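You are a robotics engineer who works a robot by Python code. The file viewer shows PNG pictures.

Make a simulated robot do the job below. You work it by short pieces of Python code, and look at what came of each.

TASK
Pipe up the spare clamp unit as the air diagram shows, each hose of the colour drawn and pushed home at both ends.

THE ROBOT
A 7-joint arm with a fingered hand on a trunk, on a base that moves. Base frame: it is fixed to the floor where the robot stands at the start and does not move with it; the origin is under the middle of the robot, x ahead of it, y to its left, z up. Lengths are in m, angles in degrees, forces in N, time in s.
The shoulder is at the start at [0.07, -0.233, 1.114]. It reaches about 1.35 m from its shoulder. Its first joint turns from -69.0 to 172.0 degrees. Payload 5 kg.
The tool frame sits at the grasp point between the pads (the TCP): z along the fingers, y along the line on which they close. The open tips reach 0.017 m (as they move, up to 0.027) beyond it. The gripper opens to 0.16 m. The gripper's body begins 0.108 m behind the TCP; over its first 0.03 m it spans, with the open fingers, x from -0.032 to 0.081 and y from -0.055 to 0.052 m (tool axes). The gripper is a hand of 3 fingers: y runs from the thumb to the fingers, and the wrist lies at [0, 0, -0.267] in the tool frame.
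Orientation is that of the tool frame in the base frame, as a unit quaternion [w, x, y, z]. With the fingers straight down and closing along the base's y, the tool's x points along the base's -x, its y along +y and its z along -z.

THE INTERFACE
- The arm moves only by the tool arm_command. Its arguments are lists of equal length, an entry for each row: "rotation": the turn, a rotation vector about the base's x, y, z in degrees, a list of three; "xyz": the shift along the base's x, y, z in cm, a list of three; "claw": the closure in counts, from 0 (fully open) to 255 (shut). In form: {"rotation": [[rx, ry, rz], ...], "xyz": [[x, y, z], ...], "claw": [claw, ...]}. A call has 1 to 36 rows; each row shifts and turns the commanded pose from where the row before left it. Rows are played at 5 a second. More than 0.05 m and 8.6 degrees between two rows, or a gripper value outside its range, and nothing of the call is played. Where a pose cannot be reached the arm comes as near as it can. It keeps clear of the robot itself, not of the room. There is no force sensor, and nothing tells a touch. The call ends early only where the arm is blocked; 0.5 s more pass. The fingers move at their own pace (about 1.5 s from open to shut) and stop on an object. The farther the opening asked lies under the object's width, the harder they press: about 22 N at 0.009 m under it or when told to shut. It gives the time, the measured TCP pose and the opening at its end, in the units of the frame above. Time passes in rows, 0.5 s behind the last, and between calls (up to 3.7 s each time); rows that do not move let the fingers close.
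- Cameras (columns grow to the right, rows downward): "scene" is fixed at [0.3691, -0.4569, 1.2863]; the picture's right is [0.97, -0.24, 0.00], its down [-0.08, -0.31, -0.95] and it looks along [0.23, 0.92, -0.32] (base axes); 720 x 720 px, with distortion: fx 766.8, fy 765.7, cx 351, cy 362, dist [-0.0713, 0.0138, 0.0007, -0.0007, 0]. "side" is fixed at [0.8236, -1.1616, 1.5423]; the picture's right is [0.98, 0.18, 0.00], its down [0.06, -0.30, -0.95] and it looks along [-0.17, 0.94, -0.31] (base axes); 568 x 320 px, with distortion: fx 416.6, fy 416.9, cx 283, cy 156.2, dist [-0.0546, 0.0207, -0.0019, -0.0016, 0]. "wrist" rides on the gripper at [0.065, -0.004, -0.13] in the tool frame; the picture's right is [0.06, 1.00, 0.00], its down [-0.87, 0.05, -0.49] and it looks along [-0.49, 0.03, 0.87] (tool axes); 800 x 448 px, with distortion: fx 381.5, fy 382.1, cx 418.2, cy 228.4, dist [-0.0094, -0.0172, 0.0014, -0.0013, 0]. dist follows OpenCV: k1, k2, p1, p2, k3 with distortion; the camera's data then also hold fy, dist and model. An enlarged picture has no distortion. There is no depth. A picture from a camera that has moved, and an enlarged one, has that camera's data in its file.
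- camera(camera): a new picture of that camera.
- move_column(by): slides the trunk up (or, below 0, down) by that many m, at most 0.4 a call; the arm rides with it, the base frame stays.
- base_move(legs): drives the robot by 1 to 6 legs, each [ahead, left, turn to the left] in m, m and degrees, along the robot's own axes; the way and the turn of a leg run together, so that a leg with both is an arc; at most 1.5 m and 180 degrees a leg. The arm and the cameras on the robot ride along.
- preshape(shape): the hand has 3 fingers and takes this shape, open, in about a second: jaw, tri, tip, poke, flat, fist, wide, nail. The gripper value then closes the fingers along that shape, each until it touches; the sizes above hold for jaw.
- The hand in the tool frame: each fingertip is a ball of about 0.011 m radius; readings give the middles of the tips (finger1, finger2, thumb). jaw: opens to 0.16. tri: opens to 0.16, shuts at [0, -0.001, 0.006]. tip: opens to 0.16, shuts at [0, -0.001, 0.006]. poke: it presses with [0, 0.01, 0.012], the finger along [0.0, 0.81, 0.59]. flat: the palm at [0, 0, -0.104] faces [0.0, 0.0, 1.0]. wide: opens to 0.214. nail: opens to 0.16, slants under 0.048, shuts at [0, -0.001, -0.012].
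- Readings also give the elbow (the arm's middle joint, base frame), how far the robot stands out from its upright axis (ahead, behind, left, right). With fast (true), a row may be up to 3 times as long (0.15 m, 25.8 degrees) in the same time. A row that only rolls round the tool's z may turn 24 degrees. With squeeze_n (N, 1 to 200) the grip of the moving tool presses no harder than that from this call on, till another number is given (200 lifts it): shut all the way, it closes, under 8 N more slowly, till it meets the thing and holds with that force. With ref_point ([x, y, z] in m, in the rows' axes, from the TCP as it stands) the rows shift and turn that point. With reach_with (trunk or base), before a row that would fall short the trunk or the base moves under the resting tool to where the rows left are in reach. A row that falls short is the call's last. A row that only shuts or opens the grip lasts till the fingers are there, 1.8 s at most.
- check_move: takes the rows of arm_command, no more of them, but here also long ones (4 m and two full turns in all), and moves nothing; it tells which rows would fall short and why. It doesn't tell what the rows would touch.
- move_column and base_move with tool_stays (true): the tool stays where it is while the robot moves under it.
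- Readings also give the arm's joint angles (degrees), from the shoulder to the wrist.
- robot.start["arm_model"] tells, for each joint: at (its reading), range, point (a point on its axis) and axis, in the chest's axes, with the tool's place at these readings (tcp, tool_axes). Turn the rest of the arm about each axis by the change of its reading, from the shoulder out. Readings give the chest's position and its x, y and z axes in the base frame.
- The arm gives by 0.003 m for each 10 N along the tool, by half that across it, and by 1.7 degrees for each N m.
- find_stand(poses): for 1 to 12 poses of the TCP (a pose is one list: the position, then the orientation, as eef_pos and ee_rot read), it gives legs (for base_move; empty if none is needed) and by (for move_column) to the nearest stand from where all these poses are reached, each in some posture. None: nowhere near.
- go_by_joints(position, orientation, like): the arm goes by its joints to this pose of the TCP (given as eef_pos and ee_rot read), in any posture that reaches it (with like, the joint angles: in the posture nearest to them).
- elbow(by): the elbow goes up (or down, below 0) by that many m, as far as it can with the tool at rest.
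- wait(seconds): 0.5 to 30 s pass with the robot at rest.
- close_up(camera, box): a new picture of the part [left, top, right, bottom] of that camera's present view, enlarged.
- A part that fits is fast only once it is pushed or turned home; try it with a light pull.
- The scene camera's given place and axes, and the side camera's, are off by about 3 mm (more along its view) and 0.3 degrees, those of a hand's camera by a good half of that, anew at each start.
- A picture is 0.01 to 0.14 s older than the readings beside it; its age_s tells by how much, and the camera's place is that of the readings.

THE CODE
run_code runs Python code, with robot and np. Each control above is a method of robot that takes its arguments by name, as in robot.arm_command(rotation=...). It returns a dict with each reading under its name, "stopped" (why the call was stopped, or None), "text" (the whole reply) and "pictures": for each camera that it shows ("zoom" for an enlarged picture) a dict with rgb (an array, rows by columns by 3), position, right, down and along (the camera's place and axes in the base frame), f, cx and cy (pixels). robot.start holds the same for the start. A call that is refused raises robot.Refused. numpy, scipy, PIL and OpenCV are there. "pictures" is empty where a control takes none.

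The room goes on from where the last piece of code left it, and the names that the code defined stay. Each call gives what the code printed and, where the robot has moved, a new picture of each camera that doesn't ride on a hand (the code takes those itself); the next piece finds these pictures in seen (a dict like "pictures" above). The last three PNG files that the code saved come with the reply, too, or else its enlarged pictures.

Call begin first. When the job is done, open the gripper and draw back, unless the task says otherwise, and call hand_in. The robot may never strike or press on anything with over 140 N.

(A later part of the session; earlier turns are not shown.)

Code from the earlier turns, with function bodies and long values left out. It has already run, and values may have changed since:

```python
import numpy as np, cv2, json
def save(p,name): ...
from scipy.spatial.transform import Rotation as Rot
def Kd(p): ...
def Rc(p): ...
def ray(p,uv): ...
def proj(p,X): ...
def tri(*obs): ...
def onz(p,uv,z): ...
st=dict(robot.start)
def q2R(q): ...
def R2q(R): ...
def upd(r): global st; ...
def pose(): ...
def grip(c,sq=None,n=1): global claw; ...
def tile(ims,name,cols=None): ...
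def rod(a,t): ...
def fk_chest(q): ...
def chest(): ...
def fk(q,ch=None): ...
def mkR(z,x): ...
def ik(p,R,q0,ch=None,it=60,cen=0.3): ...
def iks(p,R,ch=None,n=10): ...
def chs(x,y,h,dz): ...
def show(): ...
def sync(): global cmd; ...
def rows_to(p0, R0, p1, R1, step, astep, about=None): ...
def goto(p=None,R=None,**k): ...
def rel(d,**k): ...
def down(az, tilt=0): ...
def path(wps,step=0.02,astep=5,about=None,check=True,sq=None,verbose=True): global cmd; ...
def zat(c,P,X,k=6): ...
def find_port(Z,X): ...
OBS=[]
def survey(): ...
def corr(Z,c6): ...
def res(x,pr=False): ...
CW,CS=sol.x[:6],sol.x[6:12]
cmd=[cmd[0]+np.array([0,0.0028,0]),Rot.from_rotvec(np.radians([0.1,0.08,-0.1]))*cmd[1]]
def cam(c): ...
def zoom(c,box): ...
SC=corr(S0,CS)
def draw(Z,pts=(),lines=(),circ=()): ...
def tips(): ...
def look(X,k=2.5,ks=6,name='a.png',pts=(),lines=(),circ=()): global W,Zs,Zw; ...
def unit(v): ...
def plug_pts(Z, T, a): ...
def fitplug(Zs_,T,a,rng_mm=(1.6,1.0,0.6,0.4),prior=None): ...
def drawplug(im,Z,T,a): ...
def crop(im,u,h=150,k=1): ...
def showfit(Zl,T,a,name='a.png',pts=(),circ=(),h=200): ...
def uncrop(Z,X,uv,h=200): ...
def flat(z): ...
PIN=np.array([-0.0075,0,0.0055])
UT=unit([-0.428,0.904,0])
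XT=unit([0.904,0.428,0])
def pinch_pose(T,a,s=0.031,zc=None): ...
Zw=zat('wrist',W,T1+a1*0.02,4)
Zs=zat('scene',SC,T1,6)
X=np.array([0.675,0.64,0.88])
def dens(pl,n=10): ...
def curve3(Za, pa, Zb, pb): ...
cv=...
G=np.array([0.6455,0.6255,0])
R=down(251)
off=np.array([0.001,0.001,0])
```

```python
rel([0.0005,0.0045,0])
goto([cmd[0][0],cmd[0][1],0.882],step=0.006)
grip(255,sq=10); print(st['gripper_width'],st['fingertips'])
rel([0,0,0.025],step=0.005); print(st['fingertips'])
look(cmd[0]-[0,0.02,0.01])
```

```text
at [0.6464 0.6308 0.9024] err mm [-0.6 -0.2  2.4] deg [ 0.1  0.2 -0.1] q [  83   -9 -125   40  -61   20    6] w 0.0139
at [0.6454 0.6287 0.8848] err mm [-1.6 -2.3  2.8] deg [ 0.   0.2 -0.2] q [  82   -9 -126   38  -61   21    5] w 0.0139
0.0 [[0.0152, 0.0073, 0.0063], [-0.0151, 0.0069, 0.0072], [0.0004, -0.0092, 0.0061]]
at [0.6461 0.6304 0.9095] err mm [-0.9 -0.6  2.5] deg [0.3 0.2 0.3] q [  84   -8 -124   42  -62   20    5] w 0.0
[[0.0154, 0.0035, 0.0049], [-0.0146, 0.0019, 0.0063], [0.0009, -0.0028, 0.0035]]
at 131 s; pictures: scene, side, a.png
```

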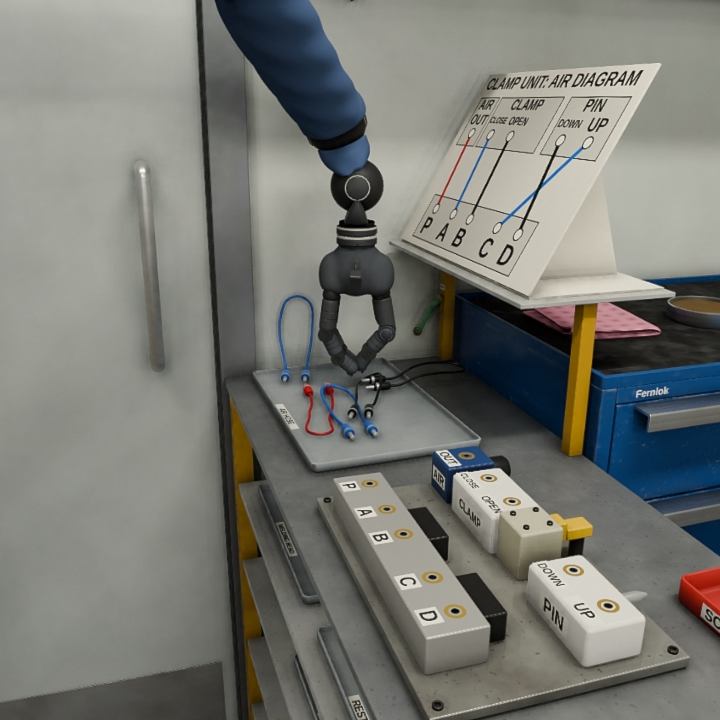

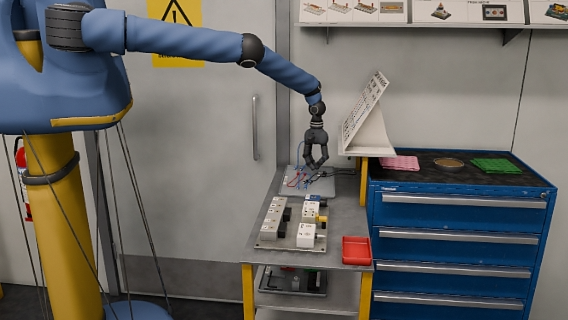

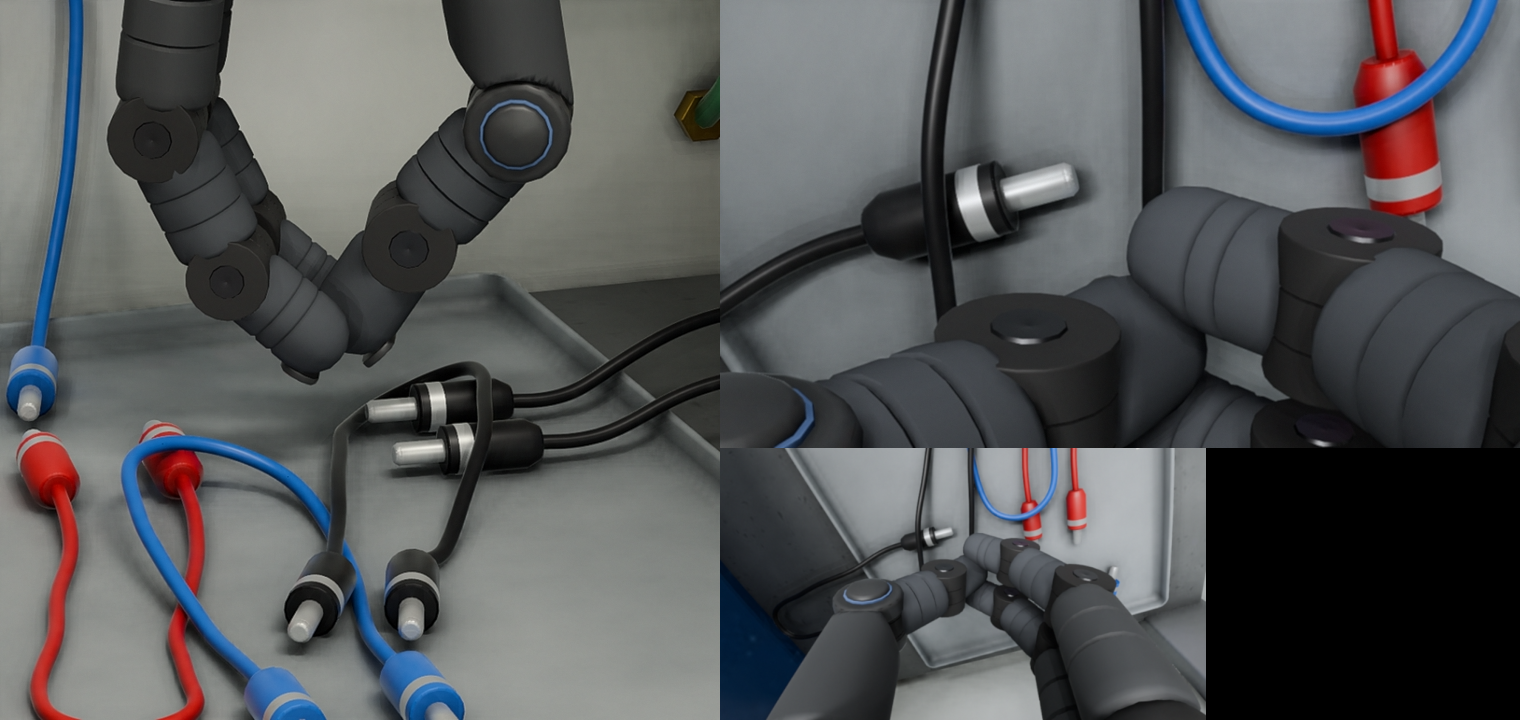

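```python
goto([0.64,0.58,0.97]); grip(120)
goto([0.63,0.50,0.96],down(180))
look([0.63,0.52,0.872],k=2.5)
```

```text
at [0.6394 0.582  0.9705] err mm [-0.6  2.   0.5] deg [0.3 0.2 0.4] q [  90    1 -120   59  -64   15   10] w 0.0
at [0.6283 0.501  0.9606] err mm [-1.7  1.   0.6] deg [ 0.2 -0.2  0.5] q [  83   12 -105   68  -72    0   77] w 0.0843
at 140 s; pictures: scene, side, a.png
```

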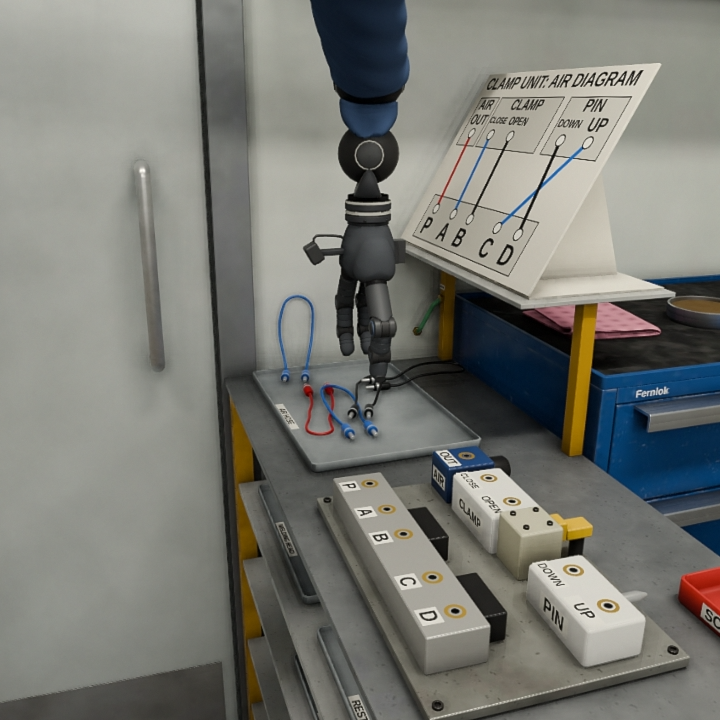

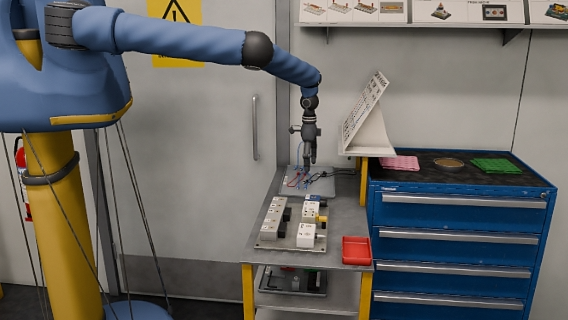

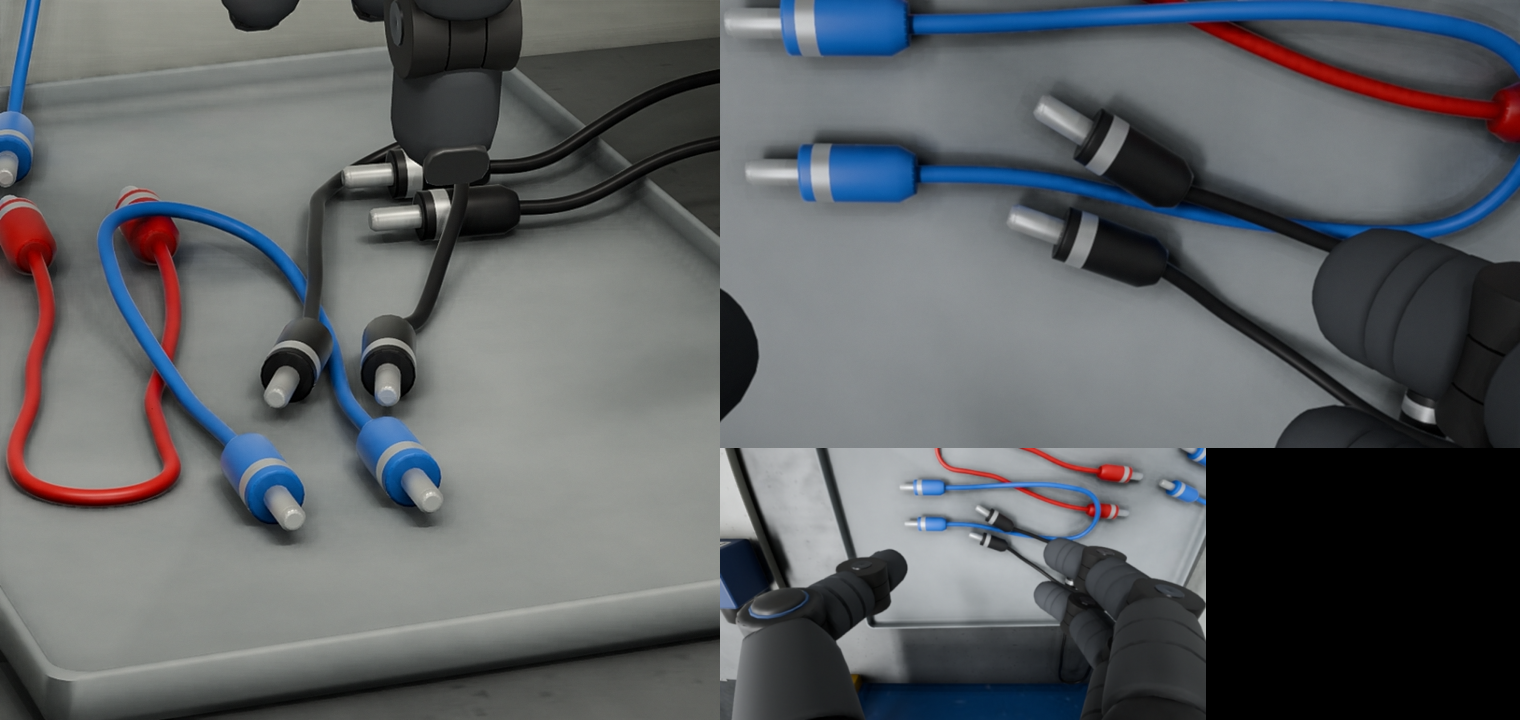

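```python
cmd=[cmd[0]+np.array([-0.0012,0,0.0013]),Rot.from_rotvec(np.radians([0.0,0.1,0.15]))*cmd[1]]
def lying(Zw,Zs,tip,ex,z=0.8723):
    T0_=onz(Zw,tip,z);E0=onz(Zw,ex,z)
    return fitplug([Zw,Zs],T0_,E0-T0_,prior=flat(z),rng_mm=(1.2,0.8,0.5))
TB,aB=lying(Zw,Zs,(28,171),(197,174)); print(TB,aB,np.degrees(np.arctan2(aB[1],aB[0])))
TL,aL=lying(Zw,Zs,(8,21),(190,25)); print(TL,aL)
azB=np.degrees(np.arctan2(aB[1],aB[0]))
grip(228)
R=down(azB); G=TB+aB*0.026+R.apply([0,0.0025,0])
goto([G[0],G[1],0.95],R)
goto([G[0],G[1],0.90])
look(cmd[0]-[0,0,0.02],circ=[([t[0],t[1],0.877],0.011) for t in tips()])
```

```text
[0.6223 0.4332 0.8742] [-0.0549  0.9985 -0.0006] 93.14819100104732
[0.5909 0.4308 0.8745] [-0.0617  0.9946 -0.0836]
at [0.6228 0.4583 0.9507] err mm [-0.6 -1.   0.7] deg [-0.2  0.1  0.2] q [ 79  17 -99  72 -76  -6 162] w 0.0158
at [0.622  0.4589 0.9004] err mm [-1.4 -0.4  0.4] deg [-0.3  0.2  0.3] q [ 76  16 -99  68 -73  -8 159] w 0.0158
at 147 s; pictures: scene, side, a.png
```

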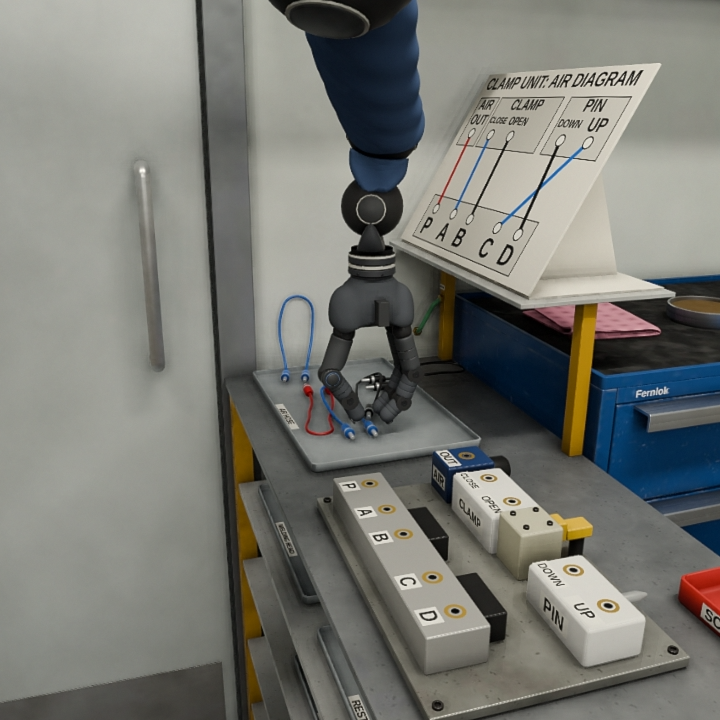

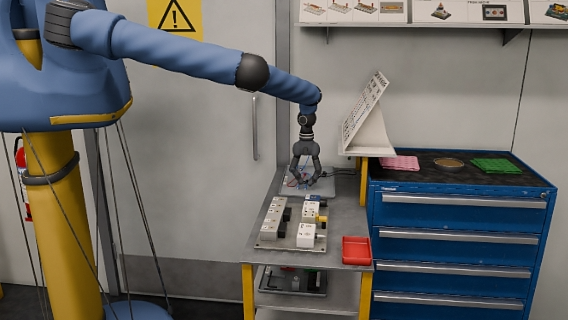

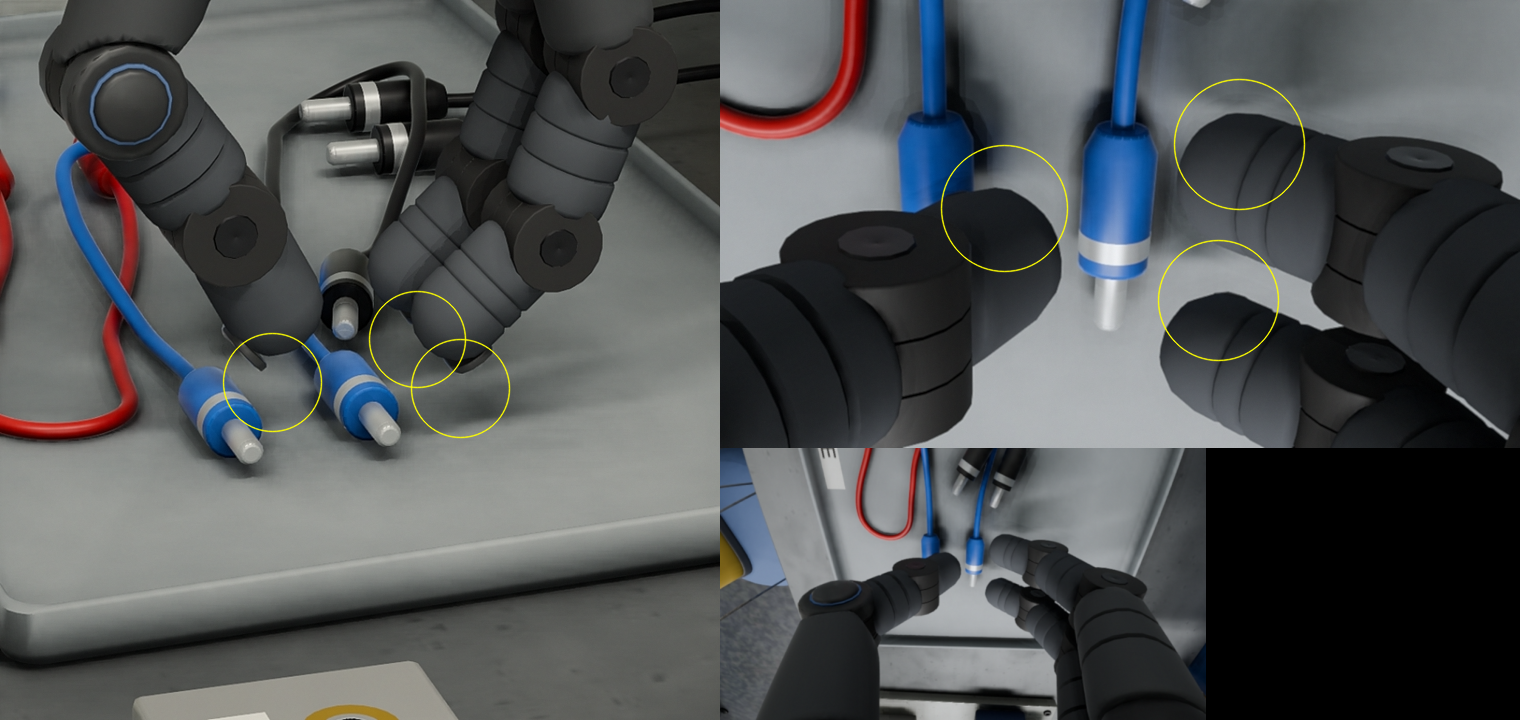

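```python
rel([0.0038,0.0025,0])
goto([cmd[0][0],cmd[0][1],0.882],step=0.004); print(st['fingertips'])
look(cmd[0]-[0,0,0.005])
```

```text
at [0.6259 0.4626 0.9001] err mm [-1.3  0.8  0.1] deg [-0.2  0.2  0.3] q [ 76  16 -99  67 -73  -8 159] w 0.0158
at [0.6278 0.4607 0.883 ] err mm [ 0.6 -1.1  1. ] deg [-0.3 -0.   0.3] q [  75   15 -100   66  -72   -8  158] w 0.0162
[[0.0144, 0.0191, 0.0069], [-0.015, 0.019, 0.0061], [0.0005, -0.02, 0.0047]]
at 149 s; pictures: scene, side, a.png
```

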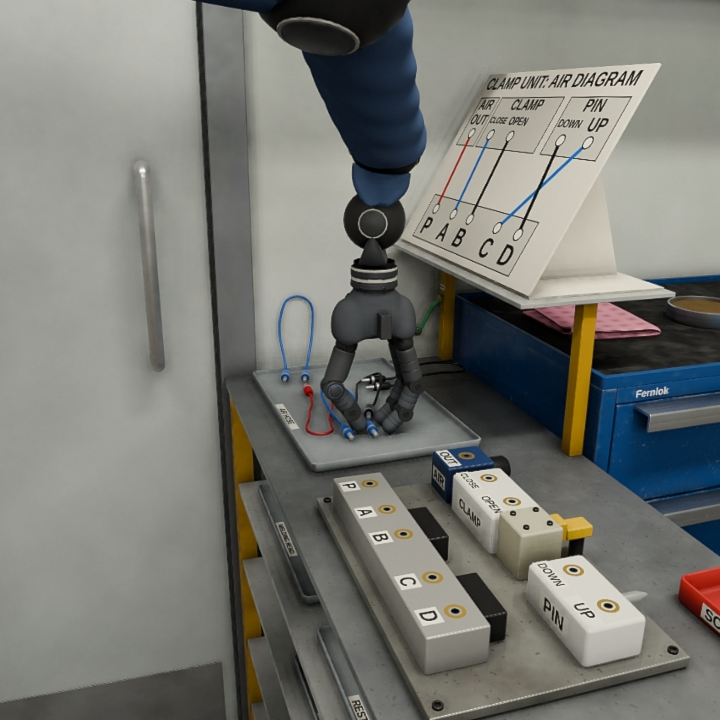

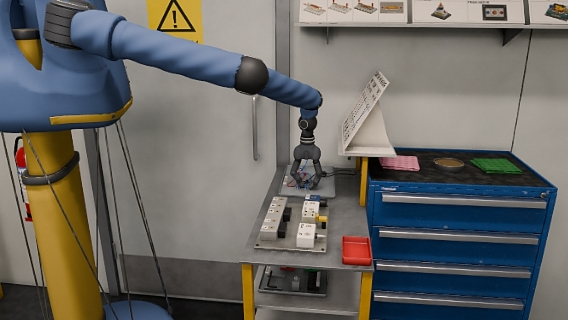

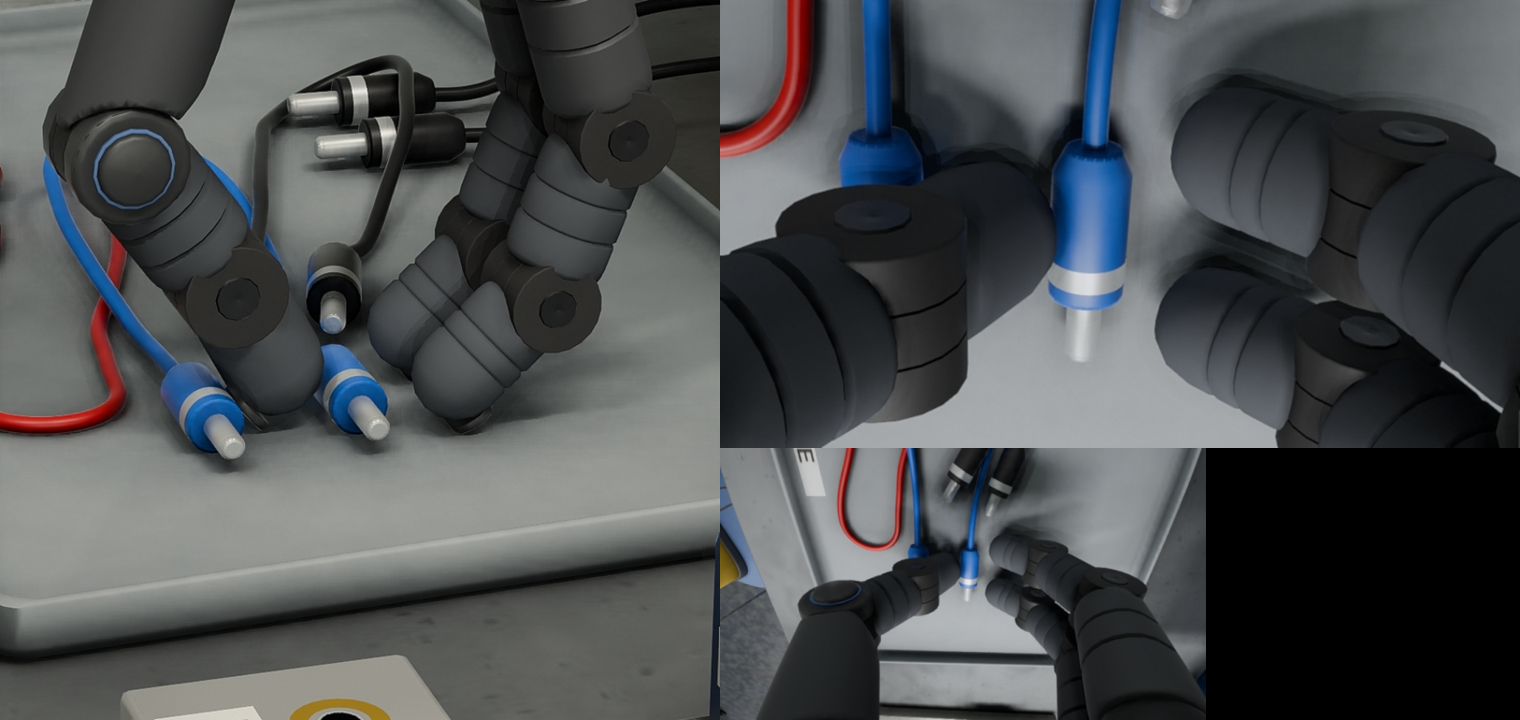

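```python
rel([-0.002,0,0.0003])
grip(255,sq=12); print(st['gripper_width'],st['fingertips'])
rel([0,-0.008,0.02],step=0.005); print(st['fingertips'])
look(cmd[0]-[0,0,0.005])
```

```text
at [0.625  0.4615 0.8829] err mm [-0.2 -0.3  0.6] deg [-0.2 -0.   0.3] q [  75   15 -100   66  -72   -8  158] w 0.0161
0.0041 [[0.0146, 0.0117, 0.0063], [-0.0146, 0.0138, 0.007], [0.0, -0.0154, 0.005]]
at [0.6249 0.4534 0.9023] err mm [-0.3 -0.4  0. ] deg [-0.2 -0.   0.3] q [ 76  17 -99  69 -73  -8 159] w 0.0
[[0.0147, 0.0064, 0.0048], [-0.0148, 0.0046, 0.0052], [-0.0001, -0.0073, 0.0028]]
at 152 s; pictures: scene, side, a.png
```

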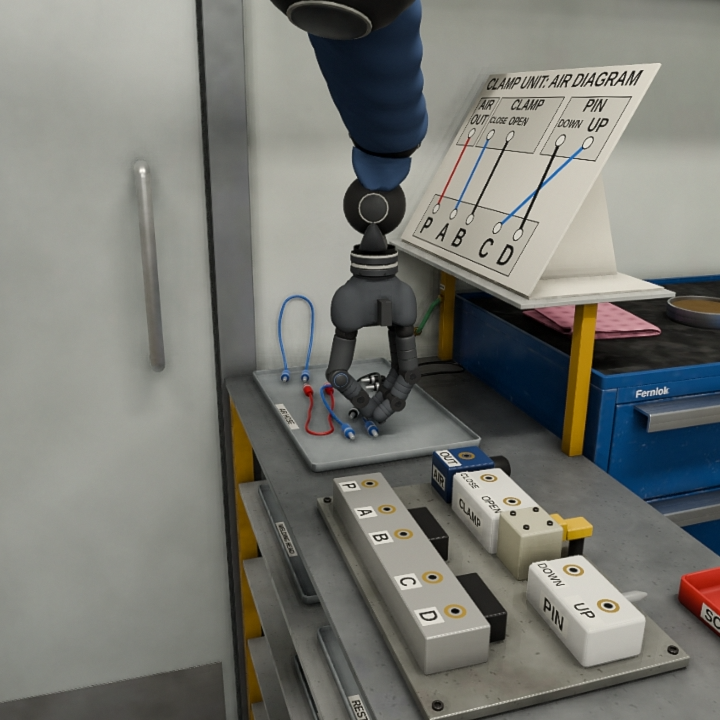

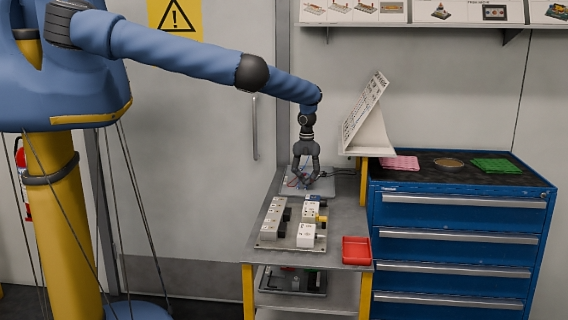

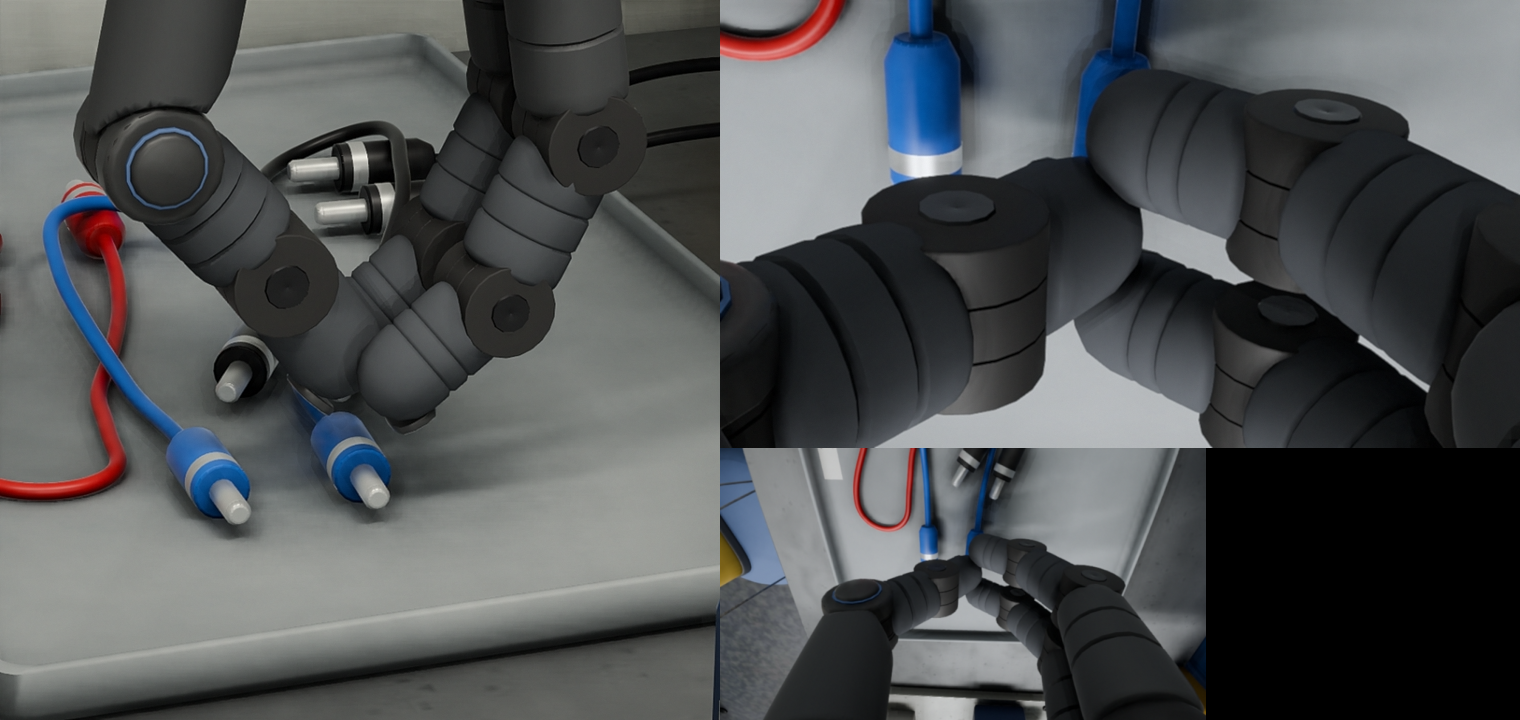

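```python
goto([0.6,0.42,1.0]); grip(150)
goto([0.5,0.0,1.2],down(253.5),step=0.03)
ims=[]
def sideview():
    Z=zat('scene',SC,cmd[0]+[0,0,0.02],4); im=draw(Z,pts=[cmd[0]],circ=[(t,0.011) for t in tips()]); ims.append(im[200:560]); print(st['gripper_width'],st['fingertips'], Z['f']/((cmd[0]-Z['position'])@Z['along'])/1000)
grip(232); sideview()
upd(robot.preshape(shape='nail'))
for c in (200,218,236):
    grip(c); sideview()
tile(ims,'a.png',2)
```

```text
at [0.5989 0.4194 1.0024] err mm [-1.1 -0.6  2.4] deg [-0.1  0.1  0.3] q [  85   22 -102   84  -76   -3  168] w 0.0
at [0.5009 0.0008 1.2017] err mm [0.9 0.8 1.7] deg [0.4 0.  0.1] q [ 122   66 -125  125  -79    8    2] w 0.0654
0.0142 [[0.0146, 0.0166, 0.0069], [-0.0147, 0.017, 0.0062], [0.0004, -0.018, 0.0046]] 6.352268913461898
0.0349 [[0.0142, 0.0265, -0.013], [-0.0155, 0.0259, -0.0123], [0.0005, -0.0279, -0.0133]] 6.352268913461898
0.022 [[0.0155, 0.0208, -0.0123], [-0.0146, 0.0206, -0.0123], [-0.0005, -0.0236, -0.0129]] 6.352268913461898
0.0126 [[0.0147, 0.0167, -0.0116], [-0.0148, 0.0161, -0.012], [-0.0002, -0.0183, -0.0129]] 6.352268913461898
at 171 s; pictures: scene, side, a.png
```

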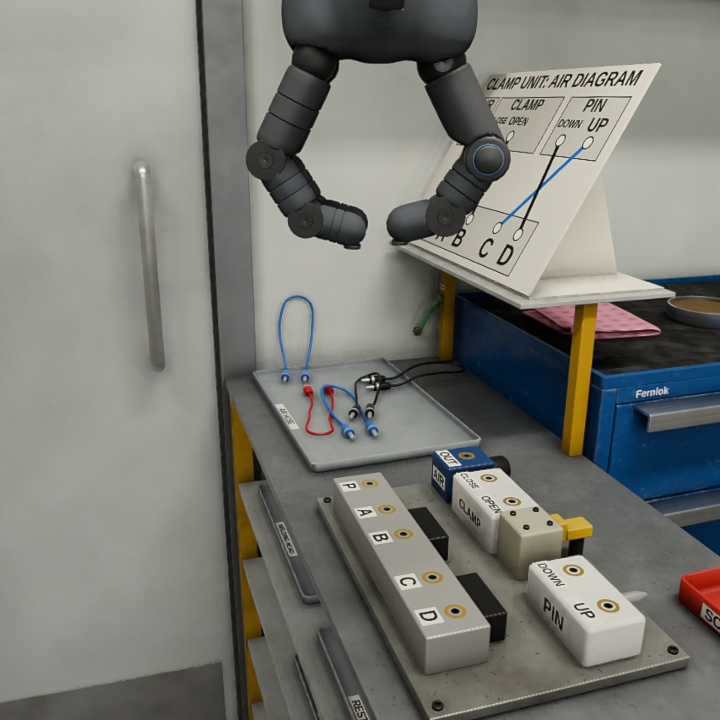

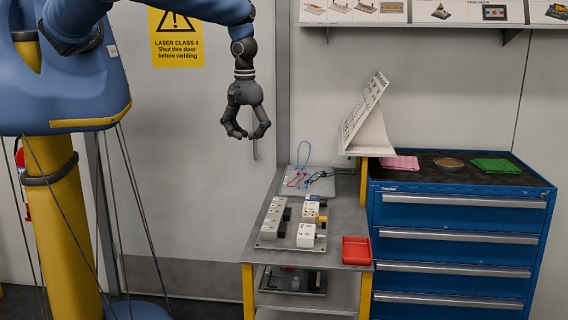

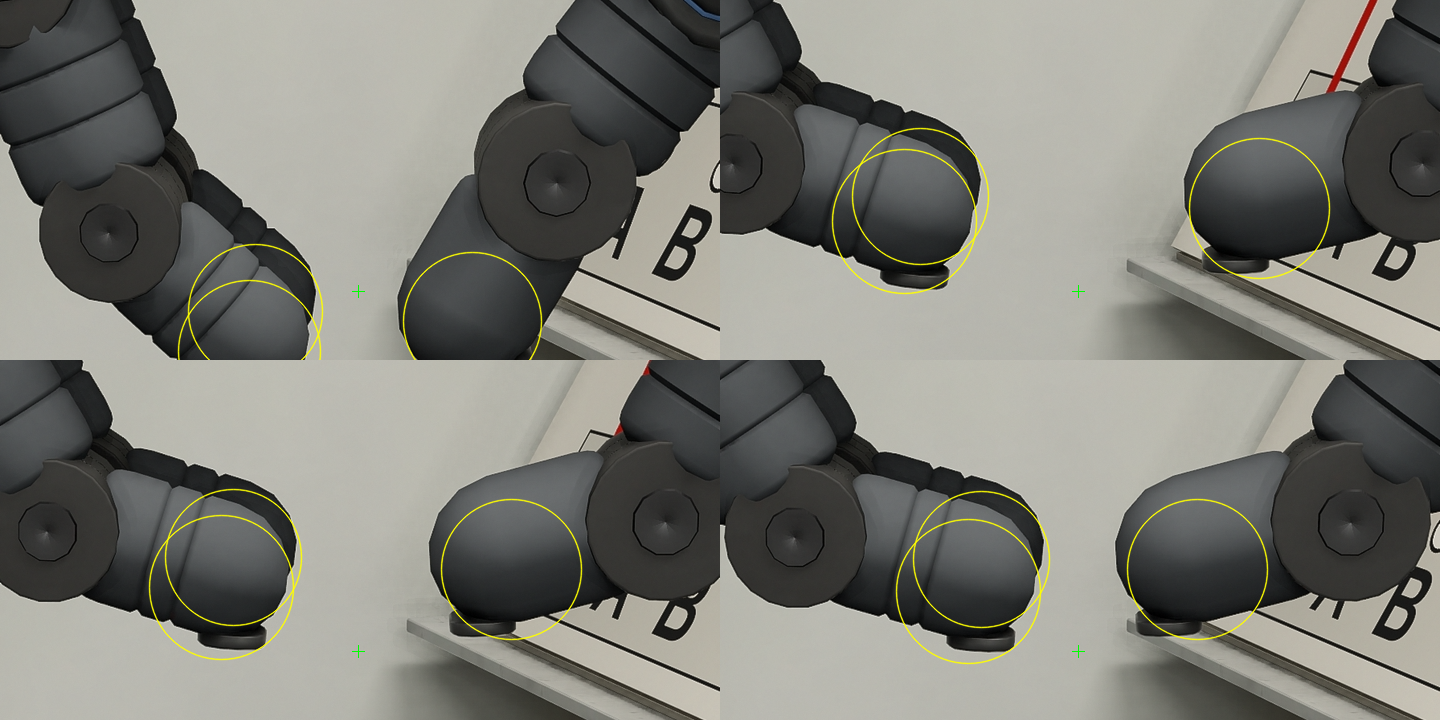

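```python
upd(robot.preshape(shape='jaw')); claw=0
grip(120)
goto([0.6,0.40,1.05],down(150),step=0.03)
goto([0.615,0.47,0.95],down(115))
def flat(z): return lambda T,a: np.tile(np.array([(T[2]-z)*100,a[2]*2]),40)
look([0.615,0.46,0.872],k=3)
```

```text
at [0.6013 0.3994 1.0514] err mm [ 1.3 -0.6  1.4] deg [-0.1  0.1 -0. ] q [  95   23 -112   89  -70    5  116] w 0.0836
at [0.6157 0.4701 0.9536] err mm [0.7 0.1 3.6] deg [-0.1 -0.4  0.1] q [  85   15 -109   74  -69    0  145] w 0.0837
at 181 s; pictures: scene, side, a.png
```

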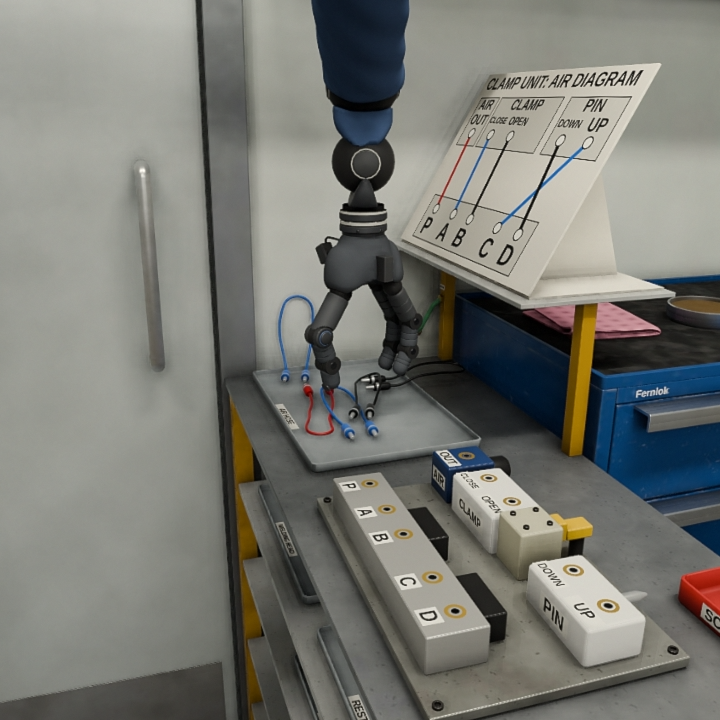

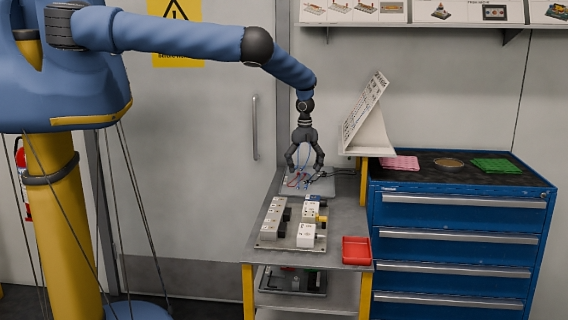

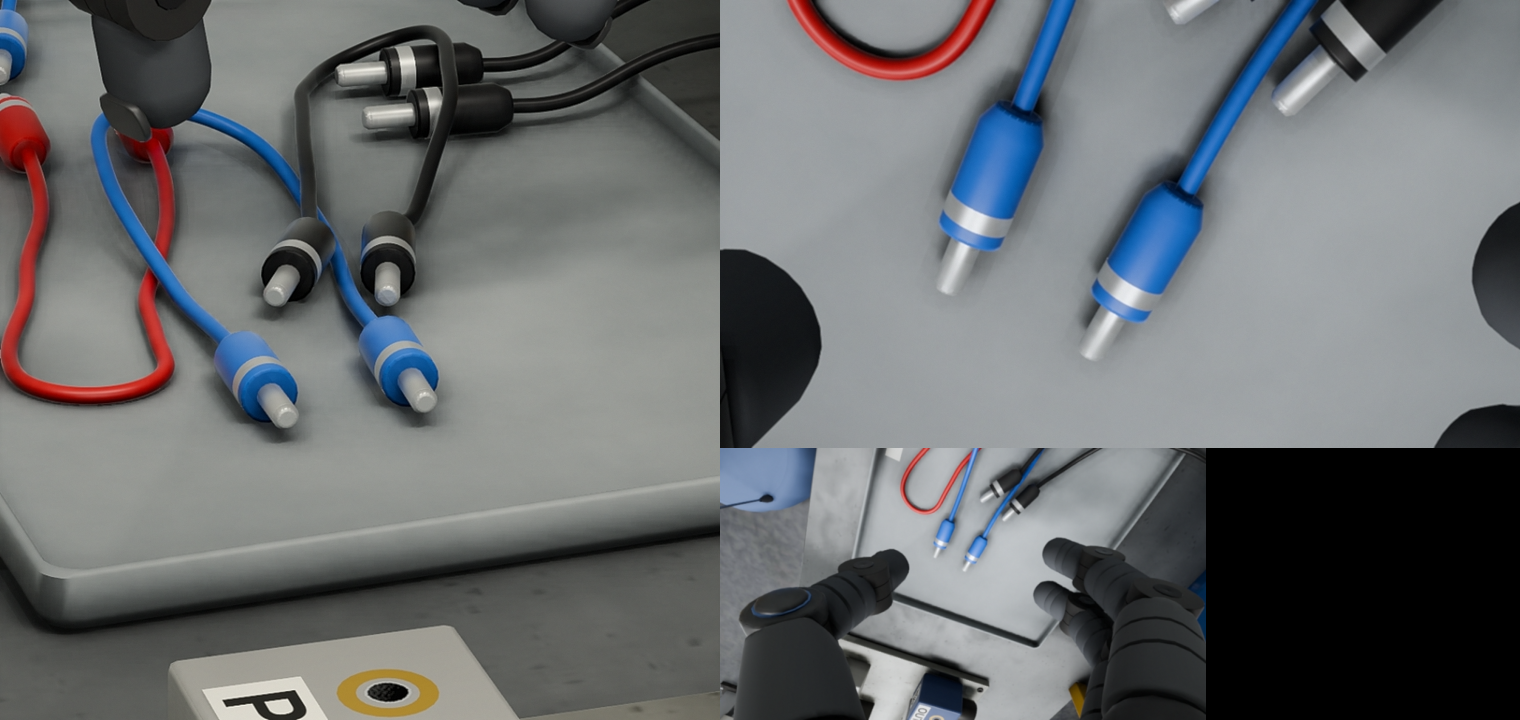

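```python
MS=[]
for c,n,Z,uv,ps in OBS:
    if c=='wrist' and not any(np.allclose(m[2],Z['position']) for m in MS): MS.append((ps[1].inv().apply(Z['position']-ps[0]),ps[1].inv()*Rot.from_matrix(Rc(Z).T),Z['position']))
def mount():
    p=np.mean([m[0] for m in MS]+[np.array([0.065,-0.004,-0.13])]*10,0); R=Rot.concatenate([m[1] for m in MS]).mean(); return p,R
FREE=True
def fuse(p,R,g):
    global cmd
    cmd=[cmd[0]+g*(p-cmd[0]),Rot.from_rotvec(g*(R*cmd[1].inv()).as_rotvec())*cmd[1]]
_path=path
def path(wps,free=True,**k):
    r=_path(wps,**k)
    if free: fuse(*pose(),0.35)
    return r
def wfix(P,own):
    mp,mR=mount()
    if own:
        P=dict(P); P['position']=cmd[0]+cmd[1].apply(mp); M=(cmd[1]*mR).as_matrix().T; P['right'],P['down'],P['along']=M
    return corr(P,CW)
OWN=True
def cam(c,free=True):
    P=robot.camera(camera=c)['pictures'][c]
    if c!='wrist': return corr(P,CS if c=='scene' else np.zeros(6))
    if not any(np.allclose(m[2],P['position']) for m in MS[-3:]):
        p,R=pose(); Rw=Rot.from_matrix(Rc(P).T); MS.append((R.inv().apply(P['position']-p),R.inv()*Rw,P['position']))
        mp,mR=mount(); Rt=Rw*mR.inv()
        if free: fuse(P['position']-Rt.apply(mp),Rt,0.25)
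    return wfix(P,OWN)
def zoom(c,box):
    P=robot.close_up(camera=c,box=[int(round(b)) for b in box])['pictures']['zoom']
    return wfix(P,OWN) if c=='wrist' else corr(P,CS if c=='scene' else np.zeros(6))
TL,aL=lying(Zw,Zs,(224,290),(305,110)); print(TL,aL)
TB,aB=lying(Zw,Zs,(371,355),(470,190)); print(TB,aB)
fuse(*pose(),0.6)
def pinch_pose(T,a,s,zc,side=0.0,roll=0):
    az=np.degrees(np.arctan2(a[1],a[0]))+25.4; R=down(az)
    R=Rot.from_rotvec(np.radians(roll)*R.apply(XT))*R
    P=T+a*s+R.apply(UT)*side; P[2]=zc; return P-R.apply(PIN),R
grip(236)
p,R=pinch_pose(TL,aL,0.025,0.91,-0.001)
goto(p+[0,0,0.02],R); goto(p)
W=cam('wrist'); Zw=zat('wrist',W,TL+aL*0.025,2.5); Zs=zat('scene',SC,TL,6)
TL,aL=fitplug([Zw,Zs],TL,aL,prior=flat(0.8723)); print(TL,aL)
p,R=pinch_pose(TL,aL,0.025,0.877,-0.001); print(p-cmd[0])
cs=[(p+R.apply(t),0.011) for t in st['fingertips']]
tile([drawplug(draw(Zw,circ=cs),Zw,TL,aL),drawplug(draw(Zs,circ=cs),Zs,TL,aL)[136:584]],'a.png')
```

```text
[0.5911 0.4322 0.8735] [-0.0692  0.9975  0.0164]
[0.6237 0.4322 0.8721] [-0.0218  0.9998  0.001 ]
at [0.5842 0.4644 0.936 ] err mm [-0.4  0.8  0.5] deg [ 0.2  0.3 -0. ] q [  84   16 -110   78  -68   -1  144] w 0.0121
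at [0.5863 0.4625 0.9161] err mm [ 1.7 -1.1  0.6] deg [-0. -0. -0.] q [  83   16 -110   77  -67   -2  143] w 0.0121
[0.5914 0.4336 0.8729] [-0.0795  0.9965  0.0249]
[-0.0004  0.0015 -0.0334]
at 185 s; pictures: scene, side, a.png
```

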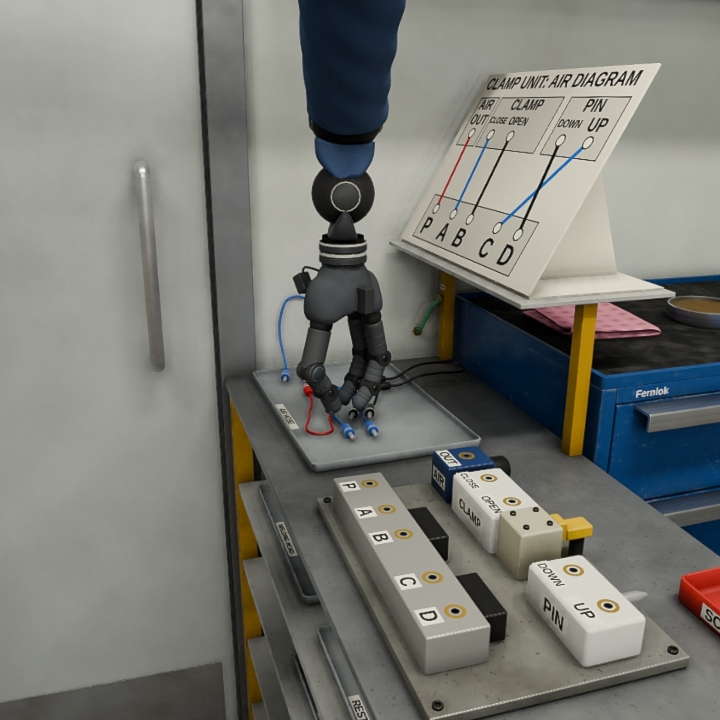

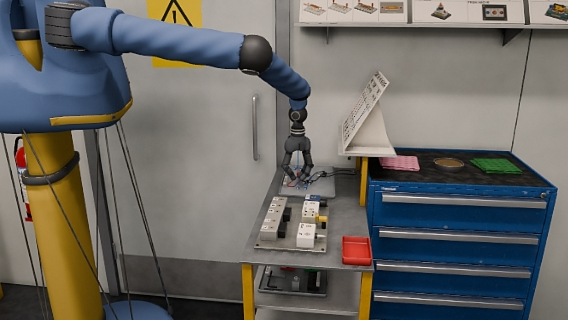

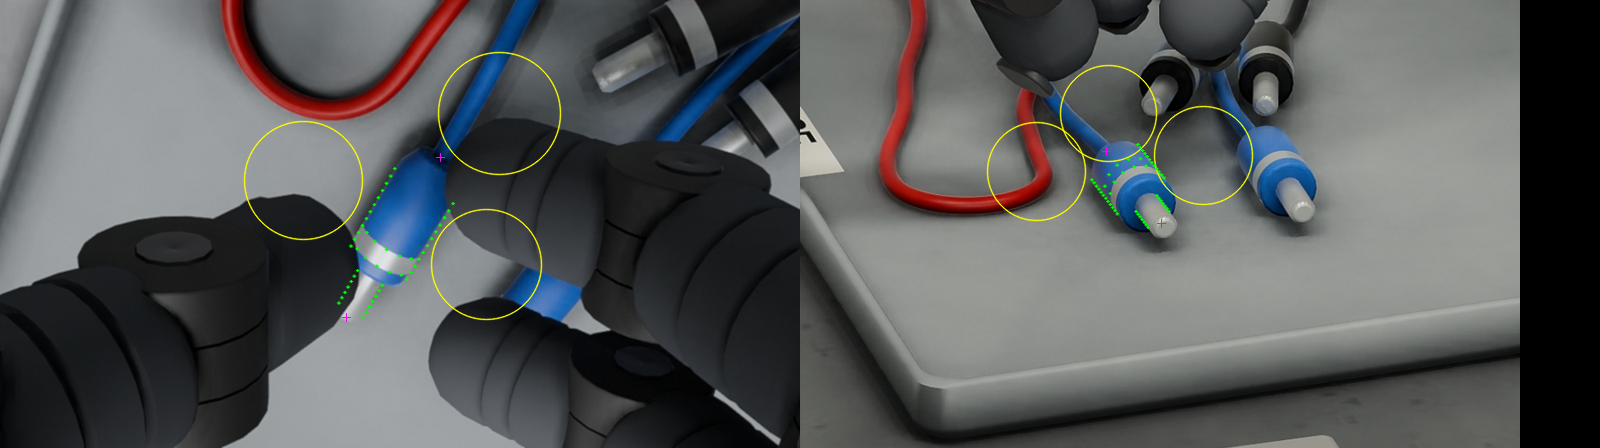

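```python
def pinch_pose(T,a,s,zc,side=0.0,roll=0,pitch=0):
    az=np.degrees(np.arctan2(a[1],a[0]))+25.4; R=down(az)
    R=R*Rot.from_rotvec(np.radians(roll)*XT)*Rot.from_rotvec(np.radians(pitch)*UT)
    P=T+a*s+R.apply(UT)*side; P[2]=zc; return P-R.apply(PIN),R
p,R=pinch_pose(TL,aL,0.026,0.8775,0.0,roll=-2.5,pitch=7)
print([ (p+R.apply(t)).round(4) for t in st['fingertips']])
goto(p+[0,0,0.018],R,step=0.01)
goto(p,step=0.004,free=False)
grip(255,sq=15); print(st['gripper_width'],st['fingertips'])
look(cmd[0],name='b.png')
rel([0,0,0.015],step=0.004); print(st['fingertips'])
look(cmd[0])
```

```text
[array([0.5926, 0.4872, 0.8813]), array([0.6087, 0.4614, 0.8775]), array([0.5694, 0.4574, 0.8776])]
at [0.5851 0.4642 0.902 ] err mm [-0.3 -1.1  0.4] deg [-0.1 -0.2  0. ] q [  81   20 -109   82  -59   -6  141] w 0.0121
at [0.5861 0.4656 0.8857] err mm [0.7 0.3 2.1] deg [ 0.1 -0.1  0. ] q [  80   20 -110   80  -58   -7  140] w 0.0121
0.0001 [[0.015, 0.0071, 0.0066], [-0.015, 0.0111, 0.0059], [0.0001, -0.0137, 0.0054]]
at [0.5855 0.4652 0.8986] err mm [ 0.5 -0.1 -0.1] deg [-0.1 -0.2 -0. ] q [  81   20 -110   82  -59   -6  141] w 0.0
[[0.015, 0.0034, 0.0046], [-0.0158, 0.0045, 0.0053], [0.0003, -0.0081, 0.0031]]
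at 190 s; pictures: scene, side, b.png, a.png
```

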